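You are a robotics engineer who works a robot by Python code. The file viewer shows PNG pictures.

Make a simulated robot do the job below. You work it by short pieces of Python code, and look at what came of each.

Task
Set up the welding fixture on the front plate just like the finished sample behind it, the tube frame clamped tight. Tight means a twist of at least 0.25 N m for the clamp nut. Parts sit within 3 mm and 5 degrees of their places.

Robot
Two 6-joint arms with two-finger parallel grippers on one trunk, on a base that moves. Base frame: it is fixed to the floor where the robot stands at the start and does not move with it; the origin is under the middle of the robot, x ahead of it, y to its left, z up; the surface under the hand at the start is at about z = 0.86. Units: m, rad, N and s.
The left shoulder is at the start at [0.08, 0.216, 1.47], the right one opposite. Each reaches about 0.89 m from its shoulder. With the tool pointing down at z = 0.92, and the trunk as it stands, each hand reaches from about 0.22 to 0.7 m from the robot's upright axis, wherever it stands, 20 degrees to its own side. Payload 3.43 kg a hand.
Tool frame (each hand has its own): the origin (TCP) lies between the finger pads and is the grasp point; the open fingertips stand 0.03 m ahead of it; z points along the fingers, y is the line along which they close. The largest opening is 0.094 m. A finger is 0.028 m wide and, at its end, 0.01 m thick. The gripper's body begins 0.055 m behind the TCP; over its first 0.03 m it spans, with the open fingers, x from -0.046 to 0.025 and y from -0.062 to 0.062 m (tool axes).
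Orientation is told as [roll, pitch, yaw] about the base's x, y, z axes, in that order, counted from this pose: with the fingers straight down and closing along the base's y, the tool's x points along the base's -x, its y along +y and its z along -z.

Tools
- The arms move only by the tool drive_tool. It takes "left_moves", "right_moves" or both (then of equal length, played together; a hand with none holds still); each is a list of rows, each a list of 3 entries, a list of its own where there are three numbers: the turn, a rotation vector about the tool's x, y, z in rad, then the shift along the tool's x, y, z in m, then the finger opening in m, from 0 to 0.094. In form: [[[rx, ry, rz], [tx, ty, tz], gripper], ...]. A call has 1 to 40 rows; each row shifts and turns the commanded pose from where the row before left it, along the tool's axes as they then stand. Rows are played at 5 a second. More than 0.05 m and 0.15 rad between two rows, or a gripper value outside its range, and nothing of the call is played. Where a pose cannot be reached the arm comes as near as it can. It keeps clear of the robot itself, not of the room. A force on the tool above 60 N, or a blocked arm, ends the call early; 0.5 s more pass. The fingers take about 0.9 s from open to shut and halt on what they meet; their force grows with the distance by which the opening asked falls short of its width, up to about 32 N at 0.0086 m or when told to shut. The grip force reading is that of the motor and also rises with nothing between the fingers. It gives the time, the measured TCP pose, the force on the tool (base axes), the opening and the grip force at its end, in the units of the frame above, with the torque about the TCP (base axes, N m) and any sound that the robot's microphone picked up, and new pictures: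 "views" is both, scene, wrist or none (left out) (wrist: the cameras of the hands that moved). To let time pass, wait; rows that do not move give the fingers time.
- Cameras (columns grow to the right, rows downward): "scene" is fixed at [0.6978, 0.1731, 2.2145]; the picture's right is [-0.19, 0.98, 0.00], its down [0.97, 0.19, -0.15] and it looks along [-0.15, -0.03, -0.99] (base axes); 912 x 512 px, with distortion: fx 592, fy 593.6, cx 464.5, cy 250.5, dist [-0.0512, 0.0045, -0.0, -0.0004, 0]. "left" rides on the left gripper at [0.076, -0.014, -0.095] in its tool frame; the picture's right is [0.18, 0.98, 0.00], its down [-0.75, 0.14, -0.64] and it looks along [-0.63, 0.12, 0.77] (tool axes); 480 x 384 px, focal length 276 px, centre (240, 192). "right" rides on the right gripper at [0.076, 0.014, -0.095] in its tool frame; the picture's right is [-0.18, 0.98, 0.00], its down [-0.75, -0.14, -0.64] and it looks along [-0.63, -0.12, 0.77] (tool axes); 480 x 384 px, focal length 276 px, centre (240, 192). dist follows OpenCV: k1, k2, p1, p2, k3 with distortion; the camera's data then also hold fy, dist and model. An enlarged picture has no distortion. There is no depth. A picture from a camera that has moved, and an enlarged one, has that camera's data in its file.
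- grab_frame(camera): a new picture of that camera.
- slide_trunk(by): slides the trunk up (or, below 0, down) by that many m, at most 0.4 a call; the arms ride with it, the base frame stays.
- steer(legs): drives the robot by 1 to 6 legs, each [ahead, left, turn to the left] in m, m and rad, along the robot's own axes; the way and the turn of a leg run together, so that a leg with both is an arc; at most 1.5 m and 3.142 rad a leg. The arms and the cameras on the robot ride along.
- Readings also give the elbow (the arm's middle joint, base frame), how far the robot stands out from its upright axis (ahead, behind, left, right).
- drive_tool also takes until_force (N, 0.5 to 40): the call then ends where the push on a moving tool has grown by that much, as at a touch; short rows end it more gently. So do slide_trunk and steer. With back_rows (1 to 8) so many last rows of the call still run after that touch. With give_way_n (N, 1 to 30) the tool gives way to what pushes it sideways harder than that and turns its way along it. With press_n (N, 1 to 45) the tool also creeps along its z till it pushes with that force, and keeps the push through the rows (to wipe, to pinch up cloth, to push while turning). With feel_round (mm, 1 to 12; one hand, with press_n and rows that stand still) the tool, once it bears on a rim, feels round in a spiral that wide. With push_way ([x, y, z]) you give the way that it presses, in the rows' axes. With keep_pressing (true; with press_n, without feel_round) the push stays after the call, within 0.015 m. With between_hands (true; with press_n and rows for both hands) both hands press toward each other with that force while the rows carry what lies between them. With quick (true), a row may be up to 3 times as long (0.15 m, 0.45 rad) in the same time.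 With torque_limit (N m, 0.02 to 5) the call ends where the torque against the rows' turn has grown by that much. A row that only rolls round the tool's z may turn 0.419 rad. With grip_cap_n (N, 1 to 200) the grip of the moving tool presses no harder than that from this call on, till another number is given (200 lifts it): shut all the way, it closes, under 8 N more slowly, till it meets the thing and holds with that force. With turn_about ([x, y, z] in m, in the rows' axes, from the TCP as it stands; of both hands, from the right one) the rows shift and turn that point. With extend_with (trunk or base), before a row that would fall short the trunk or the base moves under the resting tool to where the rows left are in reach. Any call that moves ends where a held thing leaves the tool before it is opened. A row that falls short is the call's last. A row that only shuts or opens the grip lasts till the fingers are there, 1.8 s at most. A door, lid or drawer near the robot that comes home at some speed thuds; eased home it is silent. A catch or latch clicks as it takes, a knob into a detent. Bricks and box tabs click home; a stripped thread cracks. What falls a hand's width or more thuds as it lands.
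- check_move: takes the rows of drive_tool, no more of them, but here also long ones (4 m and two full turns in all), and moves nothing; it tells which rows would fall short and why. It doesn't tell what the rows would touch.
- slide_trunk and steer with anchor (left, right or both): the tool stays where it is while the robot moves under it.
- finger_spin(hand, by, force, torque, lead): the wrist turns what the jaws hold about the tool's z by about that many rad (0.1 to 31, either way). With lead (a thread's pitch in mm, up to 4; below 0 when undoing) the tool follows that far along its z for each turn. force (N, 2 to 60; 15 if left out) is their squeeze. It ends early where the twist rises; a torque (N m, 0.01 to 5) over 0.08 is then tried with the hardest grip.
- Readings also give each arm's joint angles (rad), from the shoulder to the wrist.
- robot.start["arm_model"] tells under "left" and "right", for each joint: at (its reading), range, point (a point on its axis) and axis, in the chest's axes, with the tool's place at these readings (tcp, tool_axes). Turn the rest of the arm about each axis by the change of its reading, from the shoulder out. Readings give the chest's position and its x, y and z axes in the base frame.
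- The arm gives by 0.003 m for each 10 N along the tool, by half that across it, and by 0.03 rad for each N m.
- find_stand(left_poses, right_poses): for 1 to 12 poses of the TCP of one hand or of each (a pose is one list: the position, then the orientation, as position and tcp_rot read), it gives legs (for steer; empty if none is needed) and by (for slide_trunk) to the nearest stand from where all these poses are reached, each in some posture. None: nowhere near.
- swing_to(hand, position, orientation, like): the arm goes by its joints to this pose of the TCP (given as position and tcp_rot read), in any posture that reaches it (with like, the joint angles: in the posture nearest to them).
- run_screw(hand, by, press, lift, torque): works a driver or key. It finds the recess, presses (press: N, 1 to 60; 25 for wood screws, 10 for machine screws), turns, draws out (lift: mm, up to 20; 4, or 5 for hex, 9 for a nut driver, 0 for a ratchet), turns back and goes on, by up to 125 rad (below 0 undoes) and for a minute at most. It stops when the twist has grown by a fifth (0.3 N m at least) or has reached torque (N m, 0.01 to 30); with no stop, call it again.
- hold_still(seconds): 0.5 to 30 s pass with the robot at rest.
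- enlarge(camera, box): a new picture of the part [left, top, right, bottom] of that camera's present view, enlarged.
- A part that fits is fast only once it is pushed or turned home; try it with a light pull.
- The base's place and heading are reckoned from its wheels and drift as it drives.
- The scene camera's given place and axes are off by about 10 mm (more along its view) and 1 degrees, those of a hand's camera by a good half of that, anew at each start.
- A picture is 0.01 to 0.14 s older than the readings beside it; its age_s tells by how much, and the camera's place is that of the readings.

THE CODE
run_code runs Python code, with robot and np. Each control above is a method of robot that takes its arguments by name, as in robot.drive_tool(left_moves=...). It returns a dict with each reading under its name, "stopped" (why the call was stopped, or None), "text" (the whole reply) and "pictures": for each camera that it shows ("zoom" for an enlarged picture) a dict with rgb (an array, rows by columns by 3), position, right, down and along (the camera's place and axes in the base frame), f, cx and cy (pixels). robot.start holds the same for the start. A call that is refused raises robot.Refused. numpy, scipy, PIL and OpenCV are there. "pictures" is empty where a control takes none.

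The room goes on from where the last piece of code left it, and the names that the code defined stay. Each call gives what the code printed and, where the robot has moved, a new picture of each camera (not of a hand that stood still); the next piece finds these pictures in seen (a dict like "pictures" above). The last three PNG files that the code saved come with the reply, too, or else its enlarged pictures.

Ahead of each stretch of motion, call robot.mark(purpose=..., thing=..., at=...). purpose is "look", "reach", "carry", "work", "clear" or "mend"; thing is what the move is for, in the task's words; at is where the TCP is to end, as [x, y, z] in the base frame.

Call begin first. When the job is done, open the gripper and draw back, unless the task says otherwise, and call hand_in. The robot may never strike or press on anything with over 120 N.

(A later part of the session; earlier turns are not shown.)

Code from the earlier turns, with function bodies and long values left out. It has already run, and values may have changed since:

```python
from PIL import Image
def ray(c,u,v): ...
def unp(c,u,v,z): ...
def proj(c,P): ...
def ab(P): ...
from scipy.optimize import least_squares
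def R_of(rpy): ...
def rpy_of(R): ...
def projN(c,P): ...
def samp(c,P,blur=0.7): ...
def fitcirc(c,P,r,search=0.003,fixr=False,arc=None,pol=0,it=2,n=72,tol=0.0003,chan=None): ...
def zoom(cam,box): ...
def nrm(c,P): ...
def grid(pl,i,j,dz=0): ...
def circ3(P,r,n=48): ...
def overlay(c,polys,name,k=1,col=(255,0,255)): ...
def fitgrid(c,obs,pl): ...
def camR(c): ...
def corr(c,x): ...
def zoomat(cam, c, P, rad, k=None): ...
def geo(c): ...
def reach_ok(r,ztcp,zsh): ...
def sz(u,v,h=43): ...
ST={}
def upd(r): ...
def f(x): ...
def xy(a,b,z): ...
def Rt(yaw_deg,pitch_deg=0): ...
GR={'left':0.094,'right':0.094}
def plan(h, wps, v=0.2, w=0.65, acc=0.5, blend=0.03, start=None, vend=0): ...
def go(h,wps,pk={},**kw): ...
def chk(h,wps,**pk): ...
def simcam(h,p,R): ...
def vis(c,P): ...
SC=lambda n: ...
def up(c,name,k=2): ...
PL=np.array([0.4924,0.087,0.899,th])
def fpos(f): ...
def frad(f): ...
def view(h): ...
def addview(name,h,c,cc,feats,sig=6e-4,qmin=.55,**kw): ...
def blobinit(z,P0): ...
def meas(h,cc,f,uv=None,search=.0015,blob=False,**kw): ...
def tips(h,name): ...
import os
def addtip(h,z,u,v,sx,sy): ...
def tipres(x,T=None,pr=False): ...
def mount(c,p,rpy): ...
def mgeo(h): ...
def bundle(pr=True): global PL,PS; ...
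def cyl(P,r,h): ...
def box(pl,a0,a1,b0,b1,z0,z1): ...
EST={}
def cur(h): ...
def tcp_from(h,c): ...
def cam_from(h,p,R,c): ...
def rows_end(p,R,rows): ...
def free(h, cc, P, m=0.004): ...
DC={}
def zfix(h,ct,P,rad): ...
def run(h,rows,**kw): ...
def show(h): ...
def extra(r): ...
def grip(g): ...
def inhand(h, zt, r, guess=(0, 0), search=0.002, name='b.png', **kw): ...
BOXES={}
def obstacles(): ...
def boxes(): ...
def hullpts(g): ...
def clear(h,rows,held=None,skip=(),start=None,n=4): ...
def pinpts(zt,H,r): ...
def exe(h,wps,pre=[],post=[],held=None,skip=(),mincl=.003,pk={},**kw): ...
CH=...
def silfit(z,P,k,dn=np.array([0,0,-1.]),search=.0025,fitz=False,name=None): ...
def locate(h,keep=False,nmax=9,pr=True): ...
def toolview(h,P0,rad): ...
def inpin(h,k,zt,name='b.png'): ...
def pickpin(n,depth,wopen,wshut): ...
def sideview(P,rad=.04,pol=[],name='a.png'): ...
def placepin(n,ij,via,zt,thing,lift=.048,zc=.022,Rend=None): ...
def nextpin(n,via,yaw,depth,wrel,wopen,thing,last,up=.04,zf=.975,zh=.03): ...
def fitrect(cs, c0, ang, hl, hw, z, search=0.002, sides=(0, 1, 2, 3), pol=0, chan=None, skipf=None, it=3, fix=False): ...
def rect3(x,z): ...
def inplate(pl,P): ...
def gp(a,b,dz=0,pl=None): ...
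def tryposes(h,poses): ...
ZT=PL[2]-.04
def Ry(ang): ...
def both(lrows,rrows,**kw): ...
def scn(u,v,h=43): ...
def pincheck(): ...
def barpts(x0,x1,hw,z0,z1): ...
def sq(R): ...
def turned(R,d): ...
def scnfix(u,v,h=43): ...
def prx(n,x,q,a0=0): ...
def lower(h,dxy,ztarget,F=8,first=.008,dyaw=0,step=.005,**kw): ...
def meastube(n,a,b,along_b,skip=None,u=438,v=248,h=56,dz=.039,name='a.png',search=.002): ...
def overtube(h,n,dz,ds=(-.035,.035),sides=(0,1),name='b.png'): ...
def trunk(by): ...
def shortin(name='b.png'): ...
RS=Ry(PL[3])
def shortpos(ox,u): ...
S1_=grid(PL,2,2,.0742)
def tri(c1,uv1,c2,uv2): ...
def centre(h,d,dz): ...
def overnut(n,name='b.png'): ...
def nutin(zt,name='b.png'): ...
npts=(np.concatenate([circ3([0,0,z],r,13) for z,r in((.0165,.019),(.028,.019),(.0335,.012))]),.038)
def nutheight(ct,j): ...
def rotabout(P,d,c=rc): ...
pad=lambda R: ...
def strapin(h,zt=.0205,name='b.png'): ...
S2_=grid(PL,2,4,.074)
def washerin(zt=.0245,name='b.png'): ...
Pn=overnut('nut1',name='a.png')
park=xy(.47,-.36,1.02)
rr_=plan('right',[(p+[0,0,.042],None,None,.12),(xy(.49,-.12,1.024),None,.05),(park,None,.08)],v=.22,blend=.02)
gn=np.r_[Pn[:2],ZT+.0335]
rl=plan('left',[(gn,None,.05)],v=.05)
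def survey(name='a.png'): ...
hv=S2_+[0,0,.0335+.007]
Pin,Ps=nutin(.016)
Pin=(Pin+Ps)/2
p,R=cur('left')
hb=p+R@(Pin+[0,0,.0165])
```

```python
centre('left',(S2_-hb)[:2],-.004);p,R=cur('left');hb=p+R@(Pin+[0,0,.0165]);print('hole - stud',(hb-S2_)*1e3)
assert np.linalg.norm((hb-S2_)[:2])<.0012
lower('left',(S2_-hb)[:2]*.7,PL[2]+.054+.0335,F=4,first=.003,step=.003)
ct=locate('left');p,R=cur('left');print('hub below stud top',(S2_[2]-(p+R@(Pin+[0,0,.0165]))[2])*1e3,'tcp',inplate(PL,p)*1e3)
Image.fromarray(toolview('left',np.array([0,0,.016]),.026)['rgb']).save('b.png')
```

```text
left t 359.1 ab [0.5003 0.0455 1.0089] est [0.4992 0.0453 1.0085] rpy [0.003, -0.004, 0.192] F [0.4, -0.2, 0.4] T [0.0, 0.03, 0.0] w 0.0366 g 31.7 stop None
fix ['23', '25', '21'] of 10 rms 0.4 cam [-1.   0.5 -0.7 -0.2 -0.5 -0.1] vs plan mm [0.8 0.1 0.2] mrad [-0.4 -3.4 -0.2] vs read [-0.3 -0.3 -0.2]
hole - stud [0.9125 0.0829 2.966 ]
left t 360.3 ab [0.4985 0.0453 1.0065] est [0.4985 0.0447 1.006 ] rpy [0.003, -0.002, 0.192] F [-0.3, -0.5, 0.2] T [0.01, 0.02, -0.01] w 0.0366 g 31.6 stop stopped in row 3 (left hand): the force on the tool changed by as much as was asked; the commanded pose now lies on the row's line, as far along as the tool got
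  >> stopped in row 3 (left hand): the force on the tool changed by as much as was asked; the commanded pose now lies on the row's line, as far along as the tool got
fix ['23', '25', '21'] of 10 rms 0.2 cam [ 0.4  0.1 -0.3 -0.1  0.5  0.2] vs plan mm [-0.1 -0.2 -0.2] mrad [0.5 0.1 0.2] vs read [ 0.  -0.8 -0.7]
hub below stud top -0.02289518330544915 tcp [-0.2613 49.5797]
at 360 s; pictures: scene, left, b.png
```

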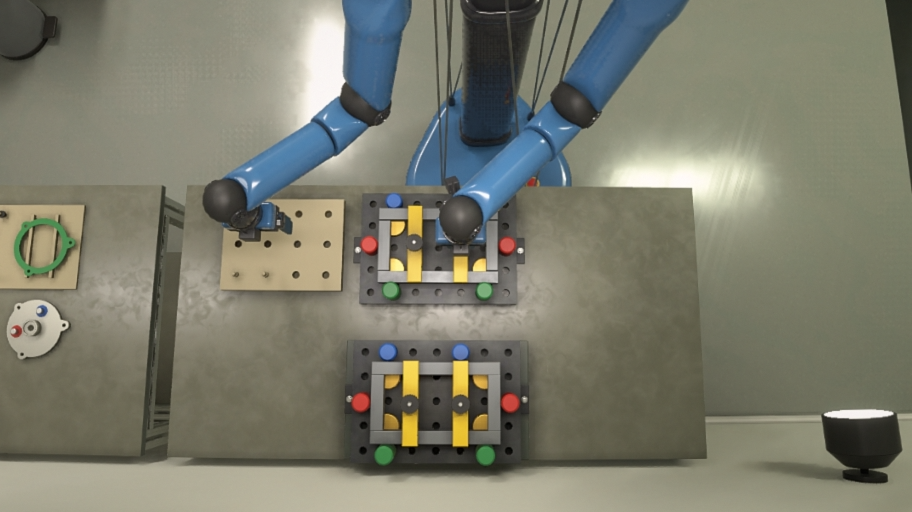

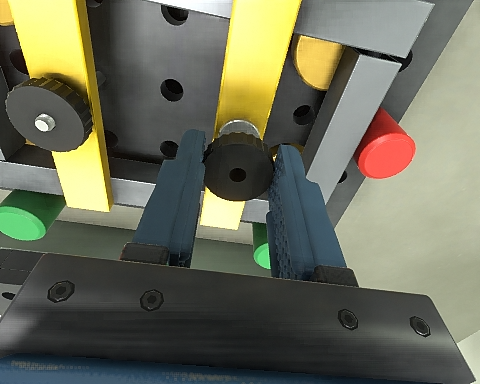

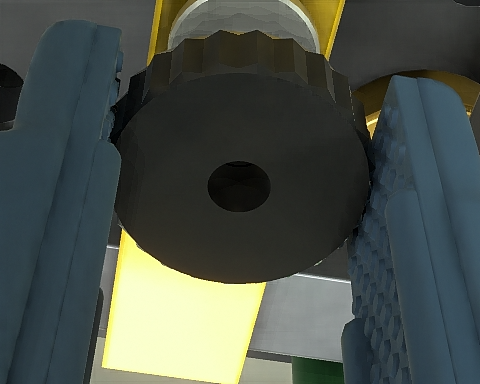

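```python
Pin,Ps=nutin(.0165);Pin=(Pin+Ps)/2;p,R=cur('left');hb=p+R@(Pin+[0,0,.0165]);print('hole - stud',(hb-S2_)*1e3)
d=(S2_-hb)[:2]
robot.mark(purpose='mend',thing='second clamp nut',at=gp(0,.05,.059+.0335).tolist())
rows=[[[0,0,0],(R.T@np.r_[d,0]).tolist(),GR['left']]]+[[[0,0,0],(R.T@np.array([0,0,-dz])).tolist(),GR['left']] for dz in(.001,.002,.003,.003,.003,.003,.004)]
run('left',rows,until_force=6)
ct=locate('left');p,R=cur('left');print('hub below stud top',(S2_[2]-(p+R@(Pin+[0,0,.0165]))[2])*1e3,'tcp',inplate(PL,p)*1e3)
Image.fromarray(toolview('left',np.array([0,0,.016]),.026)['rgb']).save('b.png')
```

```text
nut in tool [ 0.54 -0.39 16.5 ] 4.29 1.0 rim 17.65 0.93 by rim [ 0.33 -0.35 16.78]
hole - stud [-0.4255 -0.8055 -0.2245]
left t 361.7 ab [0.4997 0.0465 1.0073] est [0.4994 0.0471 1.0063] rpy [0.002, 0.0, 0.192] F [-2.1, -0.8, 1.4] T [-0.01, 0.09, -0.02] w 0.0366 g 31.5 stop stopped in row 5 (left hand): the force on the tool changed by as much as was asked; the commanded pose now lies on the row's line, as far along as the tool got
  >> stopped in row 5 (left hand): the force on the tool changed by as much as was asked; the commanded pose now lies on the row's line, as far along as the tool got
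fix ['23', '25'] of 10 rms 0.3 cam [-2.1  0.3 -0.8 -0.1 -0.8  0. ] vs plan mm [ 0.1 -1.6 -0.2] mrad [-0.5 -0.3 -0.5] vs read [-0.3 -1.1 -1.3]
hub below stud top -0.021090554569447306 tcp [ 0.5897 50.5442]
at 362 s; pictures: scene, b.png
```

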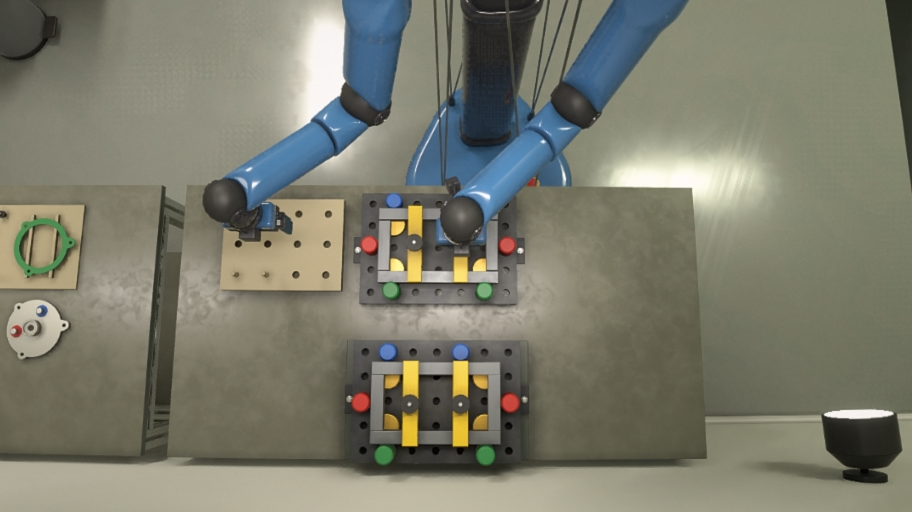

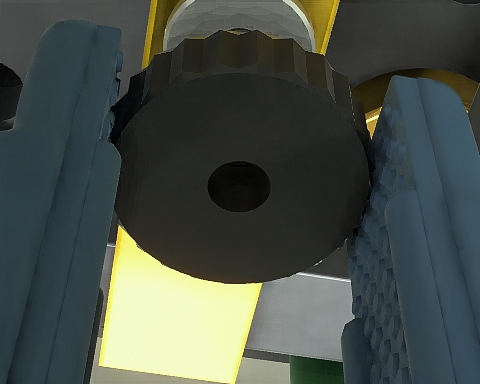

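```python
c,cc=view('left');o=[];tiles=[]
for f,P0,r0,kw in[('h13',grid(PL,1,3),.00825,{}),('h23',grid(PL,2,3),.00825,{}),('h25',grid(PL,2,5),.00825,{}),('h33',grid(PL,3,3),.00825,{}),('h16',grid(PL,1,6),.00825,{}),('h36',grid(PL,3,6),.00825,{}),('st',grid(PL,2,2,.074),.003,dict(pol=-1)),('nut',grid(PL,2,2,.0698),.0177,{}),('r',gp(.0006,.1504,.046),.0149,{})]:
    z=zoomat('left',cc,P0,r0*1.4+.004);P,r_,q=fitcirc(z,P0,r0,search=.002,it=3,fixr=True,**kw);print(f,((P-P0)*1e3).round(1),round(q,2))
    if q>.38:o.append((f,P0,nrm(z,P)))
    overlay(z,[circ3(P,r_)],'t.png');tiles.append(np.array(Image.open('t.png').resize((300,240))))
Image.fromarray(np.vstack([np.hstack(tiles[i:i+3]) for i in(0,3,6)])).save('a.png')
g=lambda x:np.concatenate([(nrm(corr(cc,x),P0)-u)/7e-4 for f,P0,u in o]+[x/np.array([.002]*3+[.003]*3)])
s_=least_squares(g,np.zeros(6),x_scale=1e-3,loss='soft_l1');ct=corr(cc,s_.x);DC['left']=s_.x;print(s_.x*1e3,s_.fun.round(1))
p,R=tcp_from('left',ct);print('tcp',inplate(PL,p)*1e3,p[2]-PL[2],rpy_of(R),'stud in tool',R.T@(S2_-p)*1e3)
z=zfix('left',ct,grid(PL,2,4,.07),.032);n0=p+R@Pin
overlay(z,[circ3(n0,.0177),circ3(n0,.0043),circ3(n0-[0,0,.0105],.019),circ3(grid(PL,2,4,.054),.012),circ3(grid(PL,2,4,.054),.004)],'b.png',2);os.remove('t.png')
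```

```text
h13 [-0.8  2.4  0. ] 0.69
h23 [-0.9  2.4  0. ] 1.0
h25 [-0.9  1.9  0. ] 0.92
h33 [-1.2  2.3  0. ] 0.86
h16 [-0.8  1.4  0. ] 0.6
h36 [-1.3  1.6  0. ] 0.62
st [-1.   2.7  0. ] 0.99
nut [-1.1  2.7  0. ] 0.89
r [-1.2  1.8  0. ] 0.71
[-2.6588  0.3162 -0.7294 -0.1587  0.8858  1.9603] [-0.5  0.2 -0.2 -0.1  0.7 -0.6  0.1  0.5  1.1  0.8  0.3 -0.  -0.2 -0.5  0.2  0.2 -2.1 -0.4 -1.3  0.2 -0.4 -0.1  0.3  0.7]
tcp [ 0.7056 50.2136] 0.10714022903606046 [0.0026 0.0025 0.191 ] stud in tool [ 0.6251 -0.2939 33.1412]
at 362 s; pictures: a.png, b.png
```

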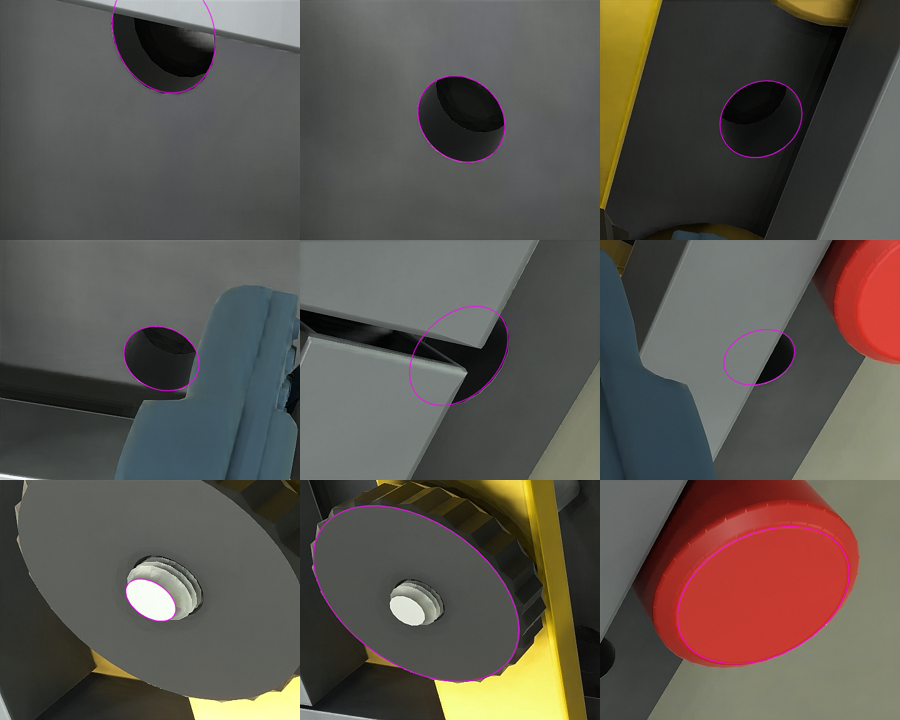

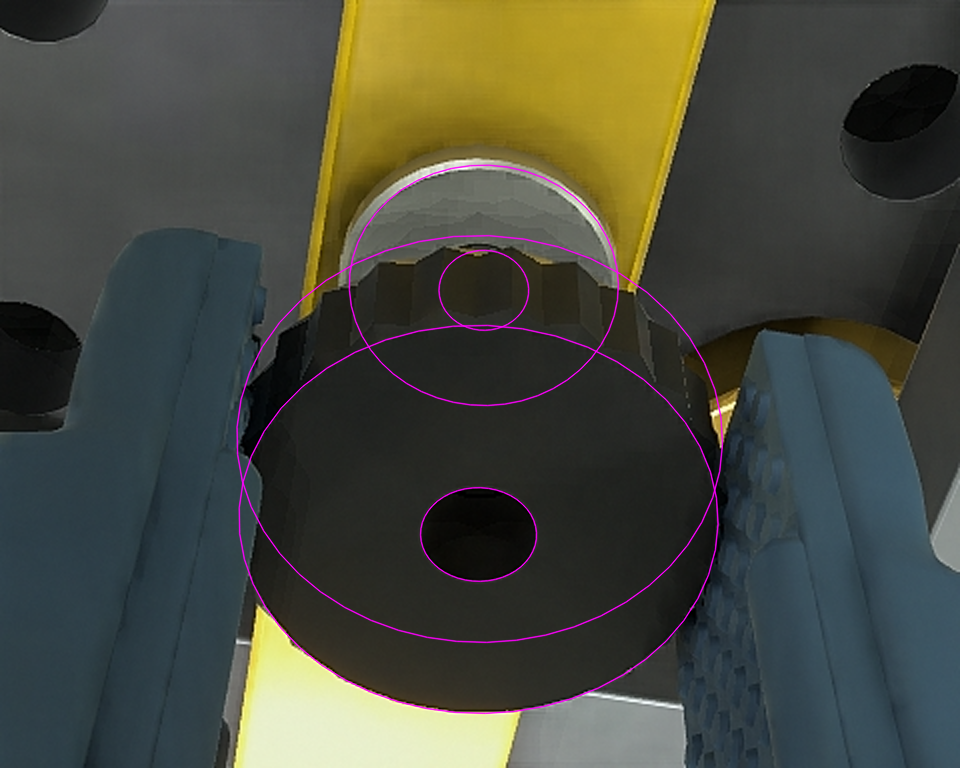

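```python
EST['left']=(p,R);d=np.array([-.00085,-.0003])
rows=[[[0,0,0],(R.T@np.r_[d,0]).tolist(),GR['left']]]+[[[0,0,0],(R.T@np.array([0,0,-dz])).tolist(),GR['left']] for dz in(.001,.002,.003,.003,.003,.003,.004)]
run('left',rows,until_force=7)
ct=locate('left');p,R=cur('left');print('hub below stud top',(S2_[2]-(p+R@(Pin+[0,0,.0165]))[2])*1e3,'tcp',inplate(PL,p)*1e3)
Image.fromarray(toolview('left',np.array([0,0,.016]),.026)['rgb']).save('b.png')
```

```text
left t 363.2 ab [0.4981 0.0469 1.0054] est [0.4983 0.0466 1.0046] rpy [0.002, 0.0, 0.192] F [-2.2, 0.1, -0.8] T [-0.02, 0.07, -0.02] w 0.0366 g 32.0 stop stopped in row 5 (left hand): the force on the tool changed by as much as was asked; the commanded pose now lies on the row's line, as far along as the tool got
  >> stopped in row 5 (left hand): the force on the tool changed by as much as was asked; the commanded pose now lies on the row's line, as far along as the tool got
fix ['23', '25', '21'] of 10 rms 0.2 cam [-0.6 -0.  -1.1  0.3 -1.2 -0.3] vs plan mm [-0.1 -1.3  0.1] mrad [-1.2 -0.1 -0.5] vs read [ 0.2 -1.5 -0.7]
hub below stud top 1.3506273177525951 tcp [-0.6152 50.4615]
at 363 s; pictures: scene, b.png
```

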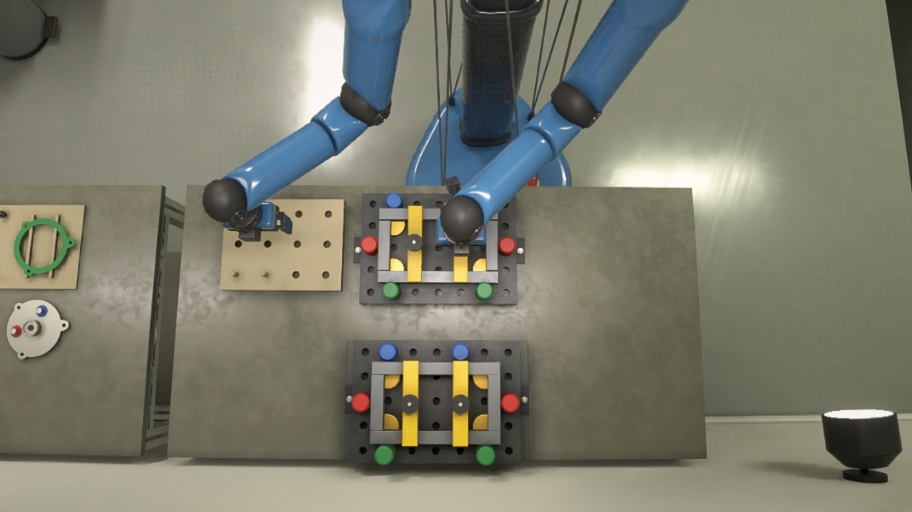

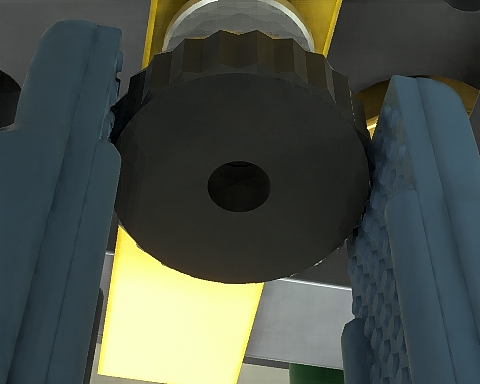

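```python
d=np.array([-.0007,0])
rows=[[[0,0,0],(R.T@np.r_[d,-.0005]).tolist(),GR['left']]]+[[[0,0,0],(R.T@np.array([0,0,-dz])).tolist(),GR['left']] for dz in(.002,.003,.003,.003,.003,.003)]
run('left',rows,until_force=7)
ct=locate('left');p,R=cur('left');print('hub below stud top',(S2_[2]-(p+R@(Pin+[0,0,.0165]))[2])*1e3,'tcp',inplate(PL,p)*1e3)
Image.fromarray(toolview('left',np.array([0,0,.016]),.026)['rgb']).save('b.png')
```

```text
left t 365.2 ab [0.4983 0.0462 0.9932] est [0.4978 0.0464 0.9925] rpy [0.0, -0.001, 0.192] F [0.3, 0.7, 0.9] T [0.01, -0.01, 0.01] w 0.0361 g 31.7 stop stopped in row 7 (left hand): the force on the tool changed by as much as was asked; the commanded pose now lies on the row's line, as far along as the tool got
  >> stopped in row 7 (left hand): the force on the tool changed by as much as was asked; the commanded pose now lies on the row's line, as far along as the tool got
fix ['23', '25'] of 10 rms 0.3 cam [-1.3  0.4 -0.6 -0.2 -0.5 -0.5] vs plan mm [-0.1 -1.2  0.1] mrad [-0.6 -0.4  0.1] vs read [-0.7 -1.1 -0.6]
hub below stud top 13.415975122749835 tcp [-1.1767 50.2361]
at 365 s; pictures: scene, left, b.png
```

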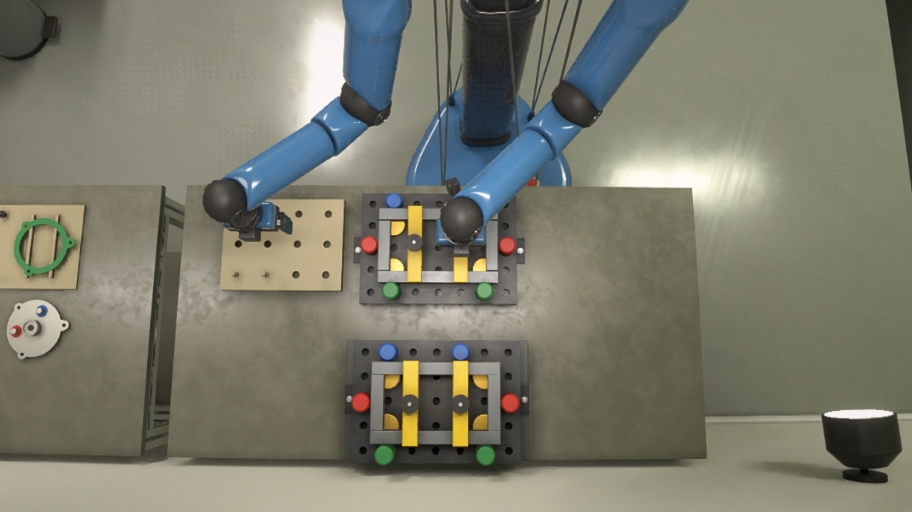

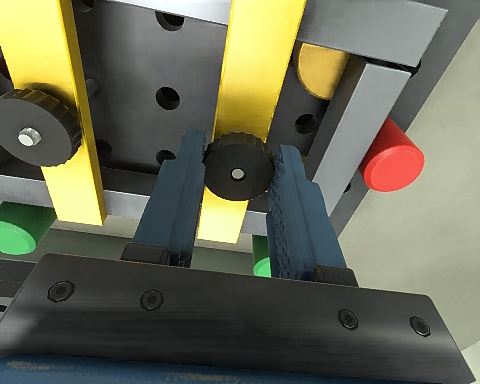

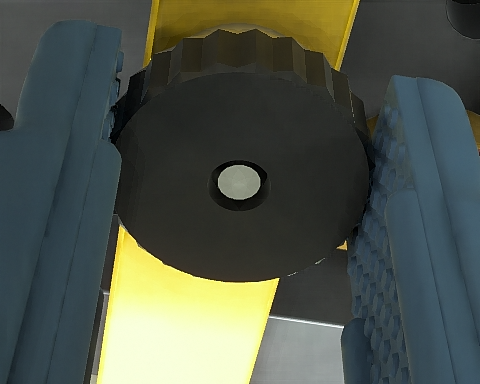

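```python
robot.mark(purpose='work',thing='second clamp nut',at=gp(0,.05,.054+.0335).tolist())
r=upd(robot.finger_spin(hand='left',by=31,force=15,torque=0.4,lead=1.25));EST.pop('left');GR['left']=ST['left_width'];show('left');extra(r)
ct=locate('left');p,R=cur('left');print('tcp',inplate(PL,p)*1e3,p[2]-PL[2]);nutheight(ct,4)
```

```text
left t 427.6 ab [0.4988 0.0471 0.9892] est [0.4988 0.0471 0.9892] rpy [0.018, 0.0, -3.118] F [-0.7, 0.2, -0.2] T [0.01, 0.01, 0.02] w 0.0564 g 0.1 stop None
  >> fingers rolled: 19.024 | strokes: 7
fix ['25', '23', '12'] of 11 rms 0.2 cam [ 1.7 -1.  -0.4  0.5  0.4  0.9] vs plan mm [-0.4 -1.5 -1.6] mrad [ 0.5  1.7 -0.4] vs read [-0.4 -1.5 -1.6]
tcp [-0.5041 50.7256] 0.08875343087297727
nut top 71.1 stud top 74.0 0.017935792794139073 0.7083333333333334 0.002960391386548262 0.9861111111111112
at 428 s; pictures: scene, left, b.png
```

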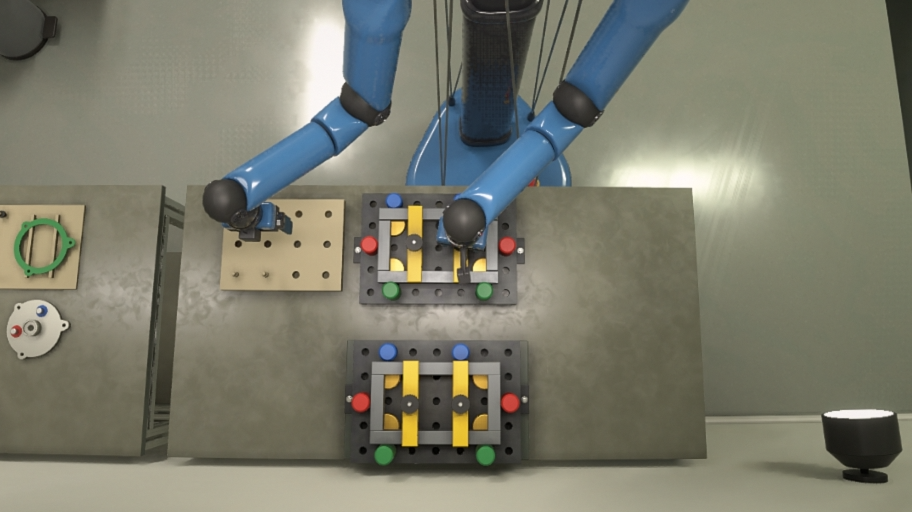

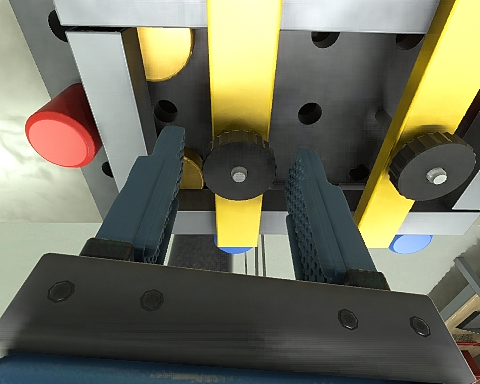

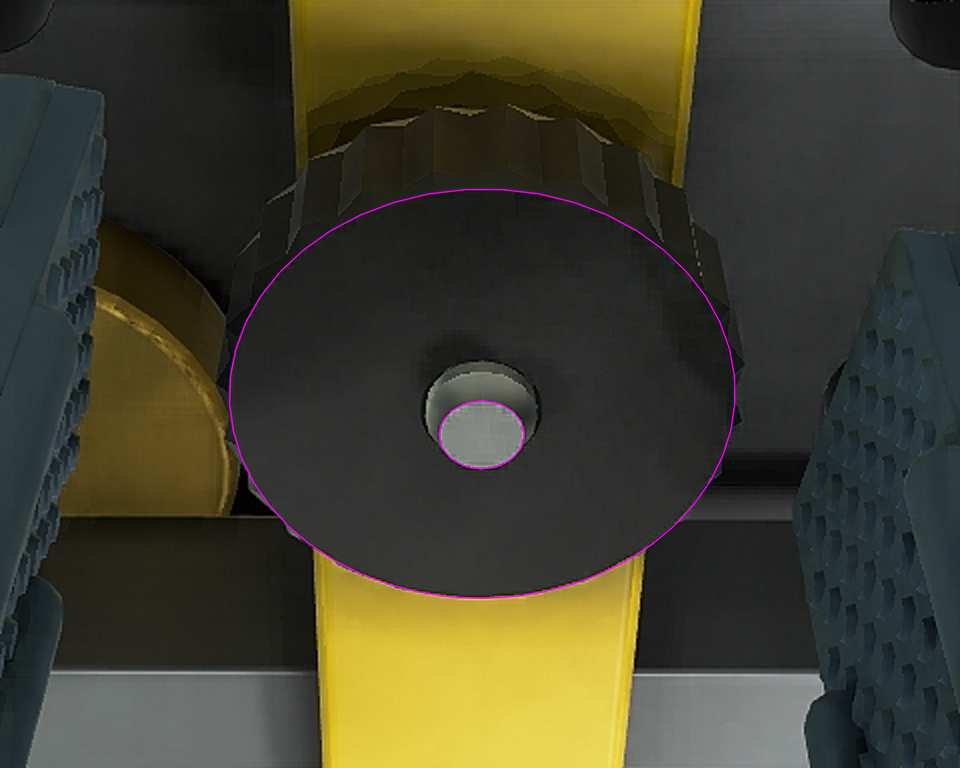

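```python
r=upd(robot.finger_spin(hand='left',by=12,force=15,torque=0.4,lead=1.25));EST.pop('left');GR['left']=ST['left_width'];show('left');extra(r);print(ST['left_joint angles'])
ct=locate('left');p,R=cur('left');print('tcp',inplate(PL,p)*1e3,p[2]-PL[2]);nutheight(ct,4)
```

```text
left t 480.9 ab [0.4985 0.0461 0.9844] est [0.4985 0.0461 0.9844] rpy [0.005, 0.019, 1.346] F [0.1, 0.4, -0.1] T [-0.06, 0.0, 0.0] w 0.0565 g 0.0 stop the twist at the wrist rose to the torque asked for
  >> fingers rolled: 6.772 | strokes: 6 | stopped: the twist at the wrist rose to the torque asked for
[-0.813, 0.291, 0.0, 1.484, 0.017, -1.777, 1.908]
fix ['23', '13', '33', '14'] of 10 rms 0.5 cam [-0.3 -0.6 -1.5  0.5 -0.3  0.1] vs plan mm [ 0.5 -1.1  0.7] mrad [ 3.  -0.7 -0.5] vs read [ 0.5 -1.1  0.7]
tcp [ 0.215  50.0051] 0.0862539950545389
nut top 69.8 stud top 74.0 0.017740523015002355 0.7361111111111112 0.0029837418823556883 0.9583333333333334
at 481 s; pictures: scene, left, b.png
```

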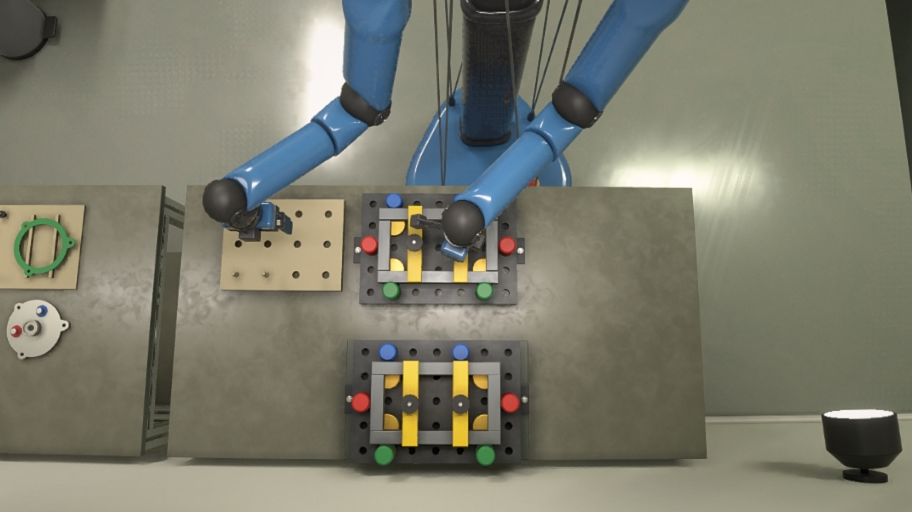

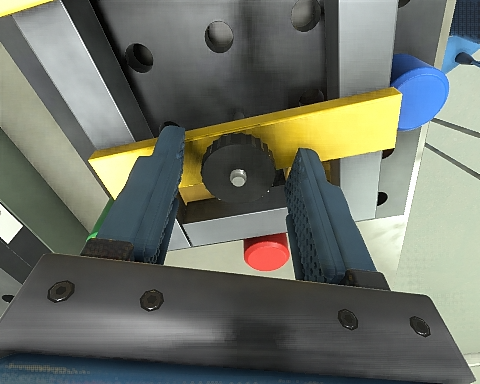

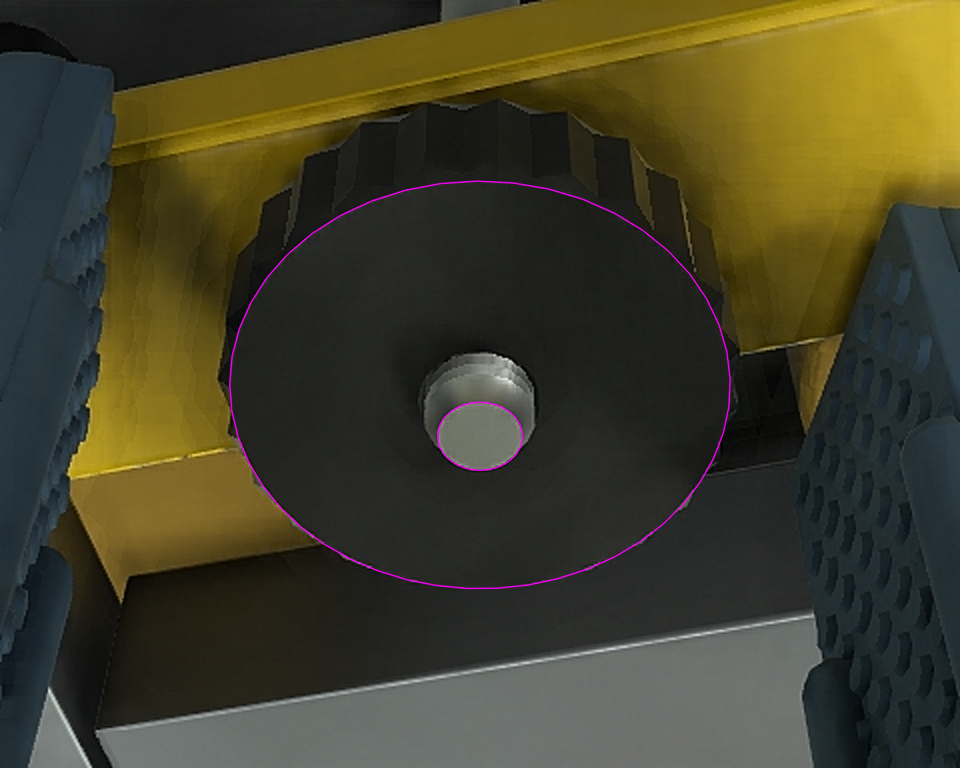

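```python
p,R=cur('left');RV=Ry(sq(R));g1=grid(PL,2,2,.0875)
robot.mark(purpose='reach',thing='first clamp nut',at=g1.tolist())
BOXES['n2']=(gp(0,.05,.07),PL[3]+1.16,.019,.019);BOXES['n1']=(gp(0,-.05,.07),PL[3]+1.16,.019,.019)
exe('left',[(p+[0,0,.034],None,None,.12),(g1+[0,0,.033],RV,.054),(g1,None,None,.1)],pk=dict(v=.18,blend=.015))
ct=locate('left');p,R=cur('left');print('stud in tool',R.T@(S1_-p)*1e3)
z=toolview('left',np.array([0,0,.018]),.026);Q,r2,q2=fitcirc(z,R.T@(S1_-p),.003,search=.002,pol=-1,it=3);print(Q*1e3,r2,q2);overlay(z,[circ3(Q,r2)],'b.png')
```

```text
clear: [('hand', 's1', np.float64(6.5), 7), ('hand', 's2', np.float64(7.2), 0), ('hand', 'n1', np.float64(7.9), 6), ('hand', 'n2', np.float64(9.0), 1)]
left t 483.0 ab [ 0.499  -0.0547  0.9869] est [ 0.4983 -0.0551  0.9864] rpy [0.003, 0.003, 1.344] F [0.2, 0.8, 0.0] T [-0.01, -0.03, -0.01] w 0.054 g 0.1 stop None
fix ['34'] of 7 rms 0.2 cam [-0.8 -1.3  0.   0.8 -0.7  0.1] vs plan mm [-0.2  1.4 -0.9] mrad [-2.5  2.7 -0.1] vs read [-0.9  0.9 -1.5]
stud in tool [ 1.2596 -0.5598 12.3638]
[ 2.766  -1.0932 12.3638] 0.00401817806489511 0.5972222222222222
at 483 s; pictures: scene, left, b.png
```

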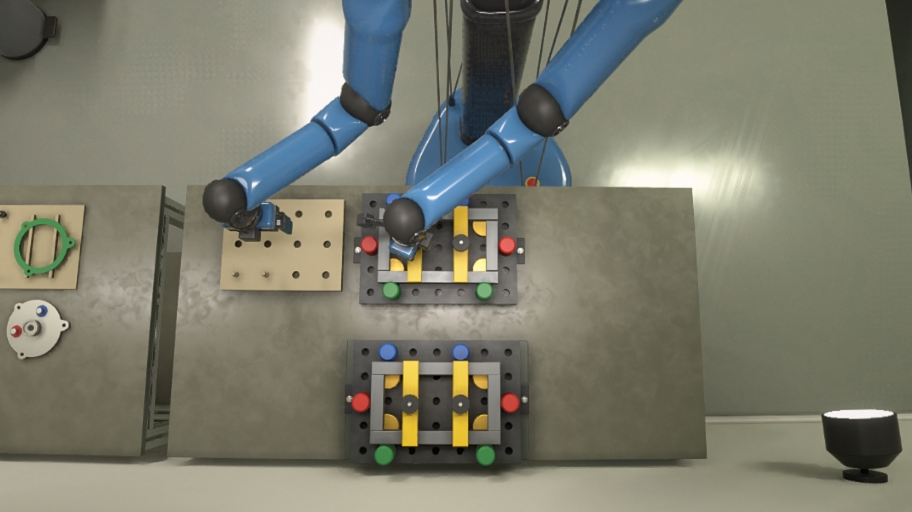

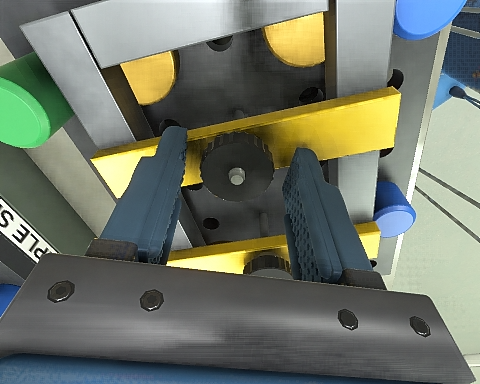

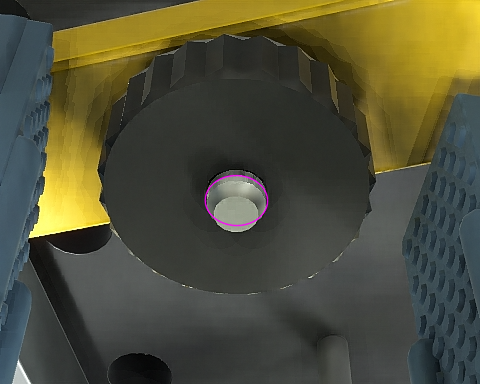

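```python
print(cur('left'))
r=robot.grab_frame(camera='left')
from PIL import Image
Image.fromarray(r['pictures']['left']['rgb']).resize((960,768)).save('l_now.png')
r2=robot.grab_frame(camera='scene')
Image.fromarray(r2['pictures']['scene']['rgb']).save('s_now.png')
print(r['text'][:1500])
print(ST.keys() if hasattr(ST,'keys') else ST)
```

```text
(array([0.4996, 0.0401, 0.9854]), array([[-0.2234, -0.9747, -0.0027],
       [-0.9747,  0.2234, -0.0025],
       [ 0.003 ,  0.002 , -1.    ]]))
taken
dict_keys(['stopped', 'clock', 'left_position', 'left_tcp_rot', 'left_force', 'left_wrist_torque', 'left_width', 'left_grasp_force', 'left_joint angles', 'left_elbow', 'right_position', 'right_tcp_rot', 'right_force', 'right_wrist_torque', 'right_width', 'right_grasp_force', 'right_joint angles', 'right_elbow', 'trunk travel left (down, up)', 'robot x, y, heading', 'stands out', 'chest position', 'chest axes', 'arm_model', "left joints allow a turn about the tool's z of", "right joints allow a turn about the tool's z of", 'stopped in row 7 (right hand)', 'left_mean force', 'right_mean force', 'stopped in row 6 (right hand)', 'stopped in row 5 (left hand)', 'stopped in row 4 (left hand)', 'stopped in row 7 (left hand)', 'stopped in row 10 (right hand)', 'stopped in row 12 (left hand)', 'fingers rolled', 'strokes', 'stopped in row 9 (left hand)', 'stopped in row 3 (left hand)'])
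at 483 s; pictures: l_now.png, s_now.png
```

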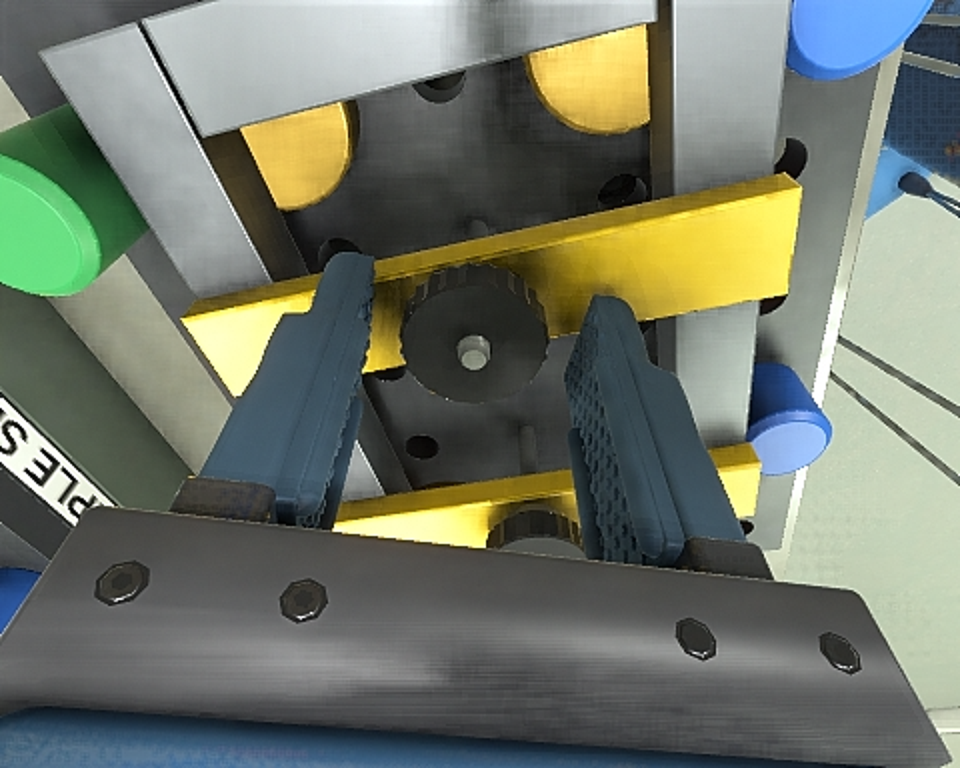

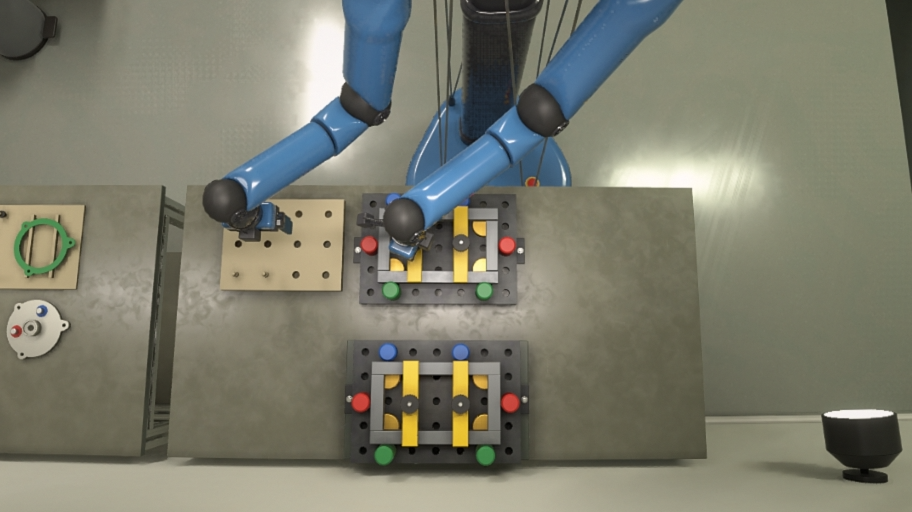

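```python
print(ST["left joints allow a turn about the tool's z of"], ST['left_wrist_torque'], ST['left_force'])
p,R=cur('left')
robot.mark(purpose='work',thing='clamp nut',at=[float(v) for v in p])
rows=[[[0,0,0],[.0008,-.0005,0],.043]]+grip(.026)
r=run('left',rows)
print(r['text'][:1200])
```

```text
[5.061, -0.873] [-0.01, -0.03, -0.01] [0.2, 0.8, 0.0]
left t 484.0 ab [ 0.4991 -0.0557  0.9872] est [ 0.4985 -0.0546  0.9854] rpy [0.001, 0.003, 1.344] F [1.3, 0.0, 0.1] T [0.09, -0.02, 0.02] w 0.0362 g 32.0 stop None
clock: 484.0
left_position: [0.5007, 0.0383, 0.9872]
left_tcp_rot: [0.001, 0.003, 1.344]
left_force: [1.3, 0.0, 0.1]
left_wrist_torque: [0.09, -0.02, 0.02]
left_width: 0.0362
left_grasp_force: 32.0
left_joint angles: [-0.96, 0.517, 0.0, 1.138, 0.003, -1.653, 2.051]
left_elbow: [0.2538, 0.2434, 1.2031]
right_position: [0.531, -0.2655, 1.0185]
right_tcp_rot: [-0.002, 0.004, 0.187]
right_force: [-0.6, -0.9, -0.2]
right_wrist_torque: [0.05, -0.03, -0.02]
right_width: 0.0799
right_grasp_force: 0.0
right_joint angles: [0.871, 0.148, 0.0, 1.785, -0.003, -1.936, -0.801]
right_elbow: [0.2767, -0.0853, 1.146]
left joints allow a turn about the tool's z of: [5.061, -0.873]
trunk travel left (down, up): [-0.83, 0.01]
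robot x, y, heading: [0.0715, 0.159, 0.259]
stands out: [0.439, 0.399, 0.348, 0.578]
chest position: [0.0718, 0.1536, 1.4989]
chest axes: [[0.9674, 0.2531, -0.0004], [-0.2531, 0.9674, 0.0003], [0.0005, -0.0001, 1.0]]
at 484 s; pictures: scene, left
```

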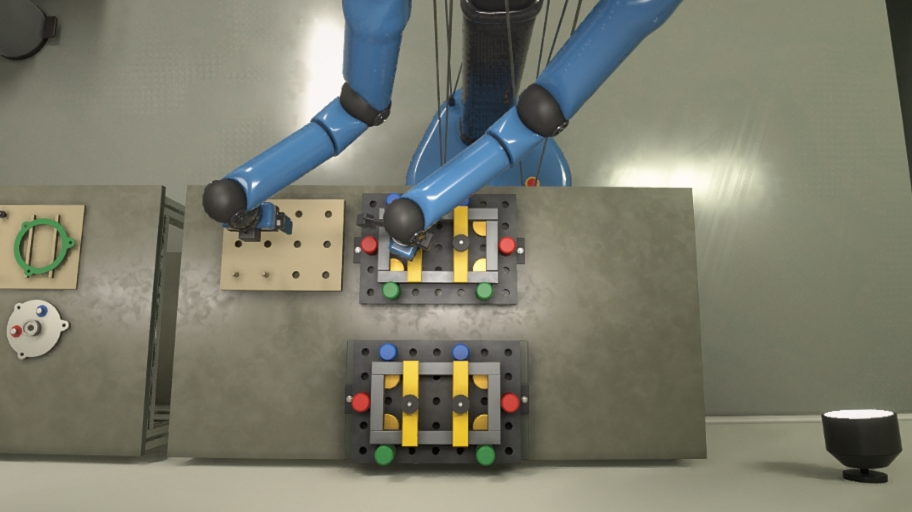

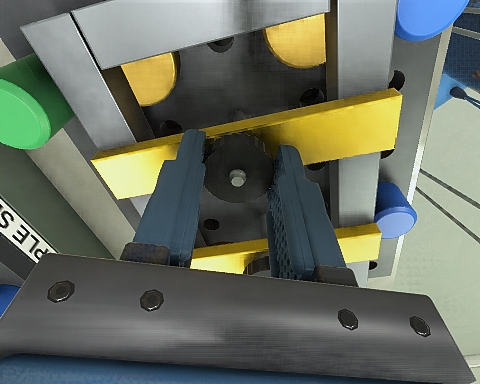

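```python
rows=[[[0,0,0.008],[0,0,0],.026]]*30
r=run('left',rows,torque_limit=0.35)
print(r['text'][:500])
```

```text
left t 485.0 ab [ 0.4991 -0.0557  0.9872] est [ 0.4982 -0.0549  0.9866] rpy [0.001, 0.003, 1.342] F [0.5, 0.2, 1.8] T [0.14, 0.27, -0.04] w 0.0362 g 31.5 stop stopped in row 3 (left hand): the torque grew by the amount asked; the commanded pose is now the measured one
  >> stopped in row 3 (left hand): the torque grew by the amount asked; the commanded pose is now the measured one
clock: 485.0
left_position: [0.5007, 0.0383, 0.9872]
left_tcp_rot: [0.001, 0.003, 1.342]
left_force: [0.5, 0.2, 1.8]
left_wrist_torque: [0.14, 0.27, -0.04]
left_width: 0.0362
left_grasp_force: 31.5
left_joint angles: [-0.96, 0.52, 0.0, 1.133, 0.003, -1.651, 2.047]
left_elbow: [0.2551, 0.2448, 1.2016]
right_position: [0.5305, -0.2653, 1.0187]
right_tcp_rot: [-0.002, 0.002, 0.187]
right_force: [0.3, 0.7, -1.0]
right_wrist_torque: [-0.05, 0.0, 0.0]
right_width: 0.0799
right_grasp_force: 0.0
right_j
at 485 s; pictures: scene
```

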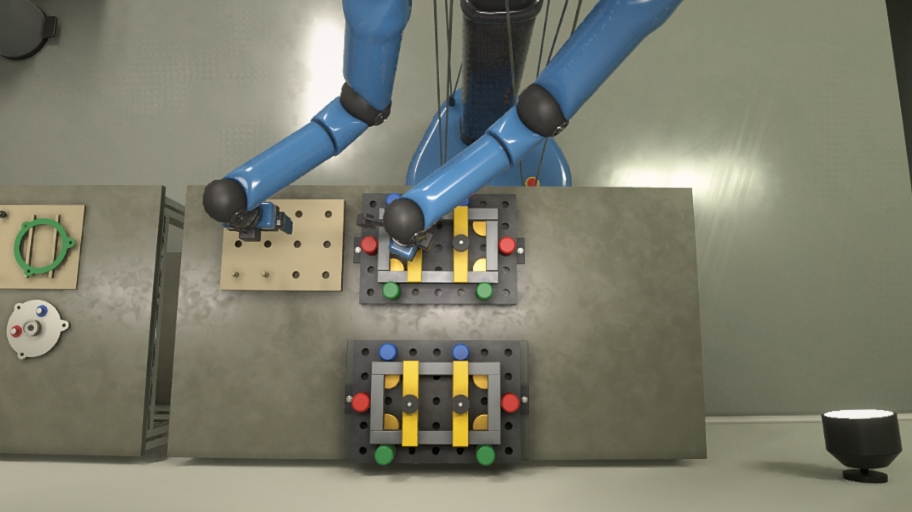

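```python
p,R=cur('left')
tgt=xy(.5,.33,1.025)
robot.mark(purpose='clear',thing='clamp nut',at=[float(v) for v in tgt])
wps=[(p+[0,0,.037],None,None,.12),(tgt,Rt(0),.08)]
pre=grip(.054)
g0=GR['left'];GR['left']=.054
rows=pre+plan('left',wps,start=rows_end(*cur('left'),pre));GR['left']=g0
print(len(rows),robot.check_move(left_moves=rows)['text'])
print(np.round(np.array([r_[0]+r_[1]+[r_[2]] for r_ in rows]),4))
print(clear('left',rows,None,skip=['n1','s1']), clear('left',rows,None,skip=[]))
print(BOXES.keys())
```

```text
14 every row is in reach
[[ 0.      0.      0.      0.      0.      0.      0.054 ]
 [-0.      0.      0.      0.      0.     -0.0115  0.054 ]
 [ 0.      0.      0.     -0.0029  0.0013 -0.0202  0.054 ]
 [-0.0001 -0.0001  0.0881 -0.024   0.0104 -0.0054  0.056 ]
 [-0.0001 -0.0002  0.1176 -0.0344  0.0187 -0.0002  0.0586]
 [-0.0001 -0.0002  0.1176 -0.032   0.0226 -0.0002  0.0613]
 [-0.0001 -0.0002  0.1176 -0.0291  0.0262 -0.0002  0.0639]
 [-0.0001 -0.0002  0.1176 -0.0258  0.0295 -0.0002  0.0666]
 [-0.0001 -0.0002  0.1176 -0.0222  0.0323 -0.0002  0.0692]
 [-0.0001 -0.0002  0.1176 -0.0182  0.0347 -0.0002  0.0719]
 [-0.0001 -0.0002  0.1176 -0.014   0.0366 -0.0002  0.0745]
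 [-0.0001 -0.0002  0.1176 -0.0097  0.038  -0.0002  0.0771]
 [-0.0001 -0.0002  0.0922 -0.004   0.0304 -0.0001  0.0792]
 [-0.     -0.0001  0.0347 -0.0005  0.0115 -0.      0.08  ]]
clear: [('hand', 'stud', np.float64(12.4), 0), ('hand', 'n2', np.float64(24.9), 4), ('hand', 'front', np.float64(25.5), 0), ('hand', 'back', np.float64(25.8), 0)]
clear: [('hand', 'n1', np.float64(-2.6), 0), ('hand', 's1', np.float64(6.7), 0), ('hand', 'stud', np.float64(12.4), 0), ('hand', 'n2', np.float64(24.9), 4)]
0.01237939821901992 -0.002634821195860188
dict_keys(['back', 'front', 'sr', 'sl', 's1', 'n1', 's2', 'n2'])
at 485 s; pictures: scene
```

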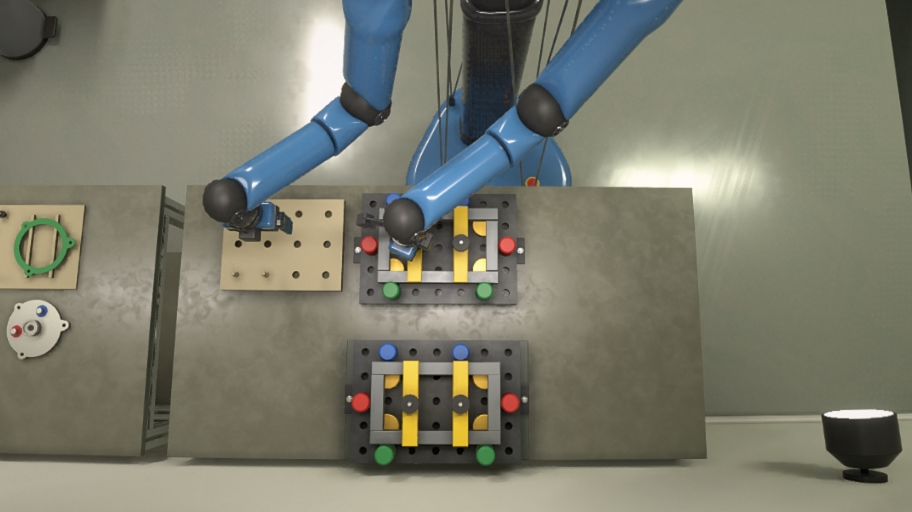

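```python
r=run('left',rows)
survey('a.png')
pincheck()
```

```text
left t 489.3 ab [0.4994 0.3305 1.0243] est [0.5   0.33  1.025] rpy [0.002, 0.0, 0.191] F [0.4, -0.7, 0.5] T [-0.01, -0.03, 0.02] w 0.08 g 0.0 stop None
scene ref 9 [ 0.05 -0.01] scene ref 8 [-0.03 -0.03] 
scene ref 13 [ 0.06 -0.07] 
front [-69.5   0.3] deg 0.23 [260.1  24.3] 1.0
back [69.5  0.1] deg -0.03 [259.3  24.4] 0.82
right [   1.  -117.8] deg -0.17 [109.4  24.2] 1.0
left [  0.2 117.5] deg -0.33 [109.2  24.2] 1.0
s1 [ -0.7 -49.8] deg 0.22 [167.1  30.8] 0.95
s2 [-0.1 49.3] deg -0.11 [166.8  30.6] 1.0
y3 (1, 5) [0.8 0. ] 23.4 0.49 | y2 (3, 5) [-0.6  1.1] 24.3 0.39 | y1 (3, 1) [0.4 0.5] 23.3 0.42 | y0 (1, 1) [0.3 0. ] 23.7 0.47 | b1 (0, 4) [-0.5  0.6] 14.9 0.75 | b0 (0, 1) [0.2 0.5] 15.0 0.92 | g1 (4, 5) [0.5 0. ] 14.7 1.0 | g0 (4, 1) [0.5 0.4] 14.8 1.0 | r1 (2, 6) [0.5 0.4] 14.8 1.0 | r0 (2, 0) [0.5 0.4] 14.9 0.96 |
at 489 s; pictures: scene, left, a.png
```

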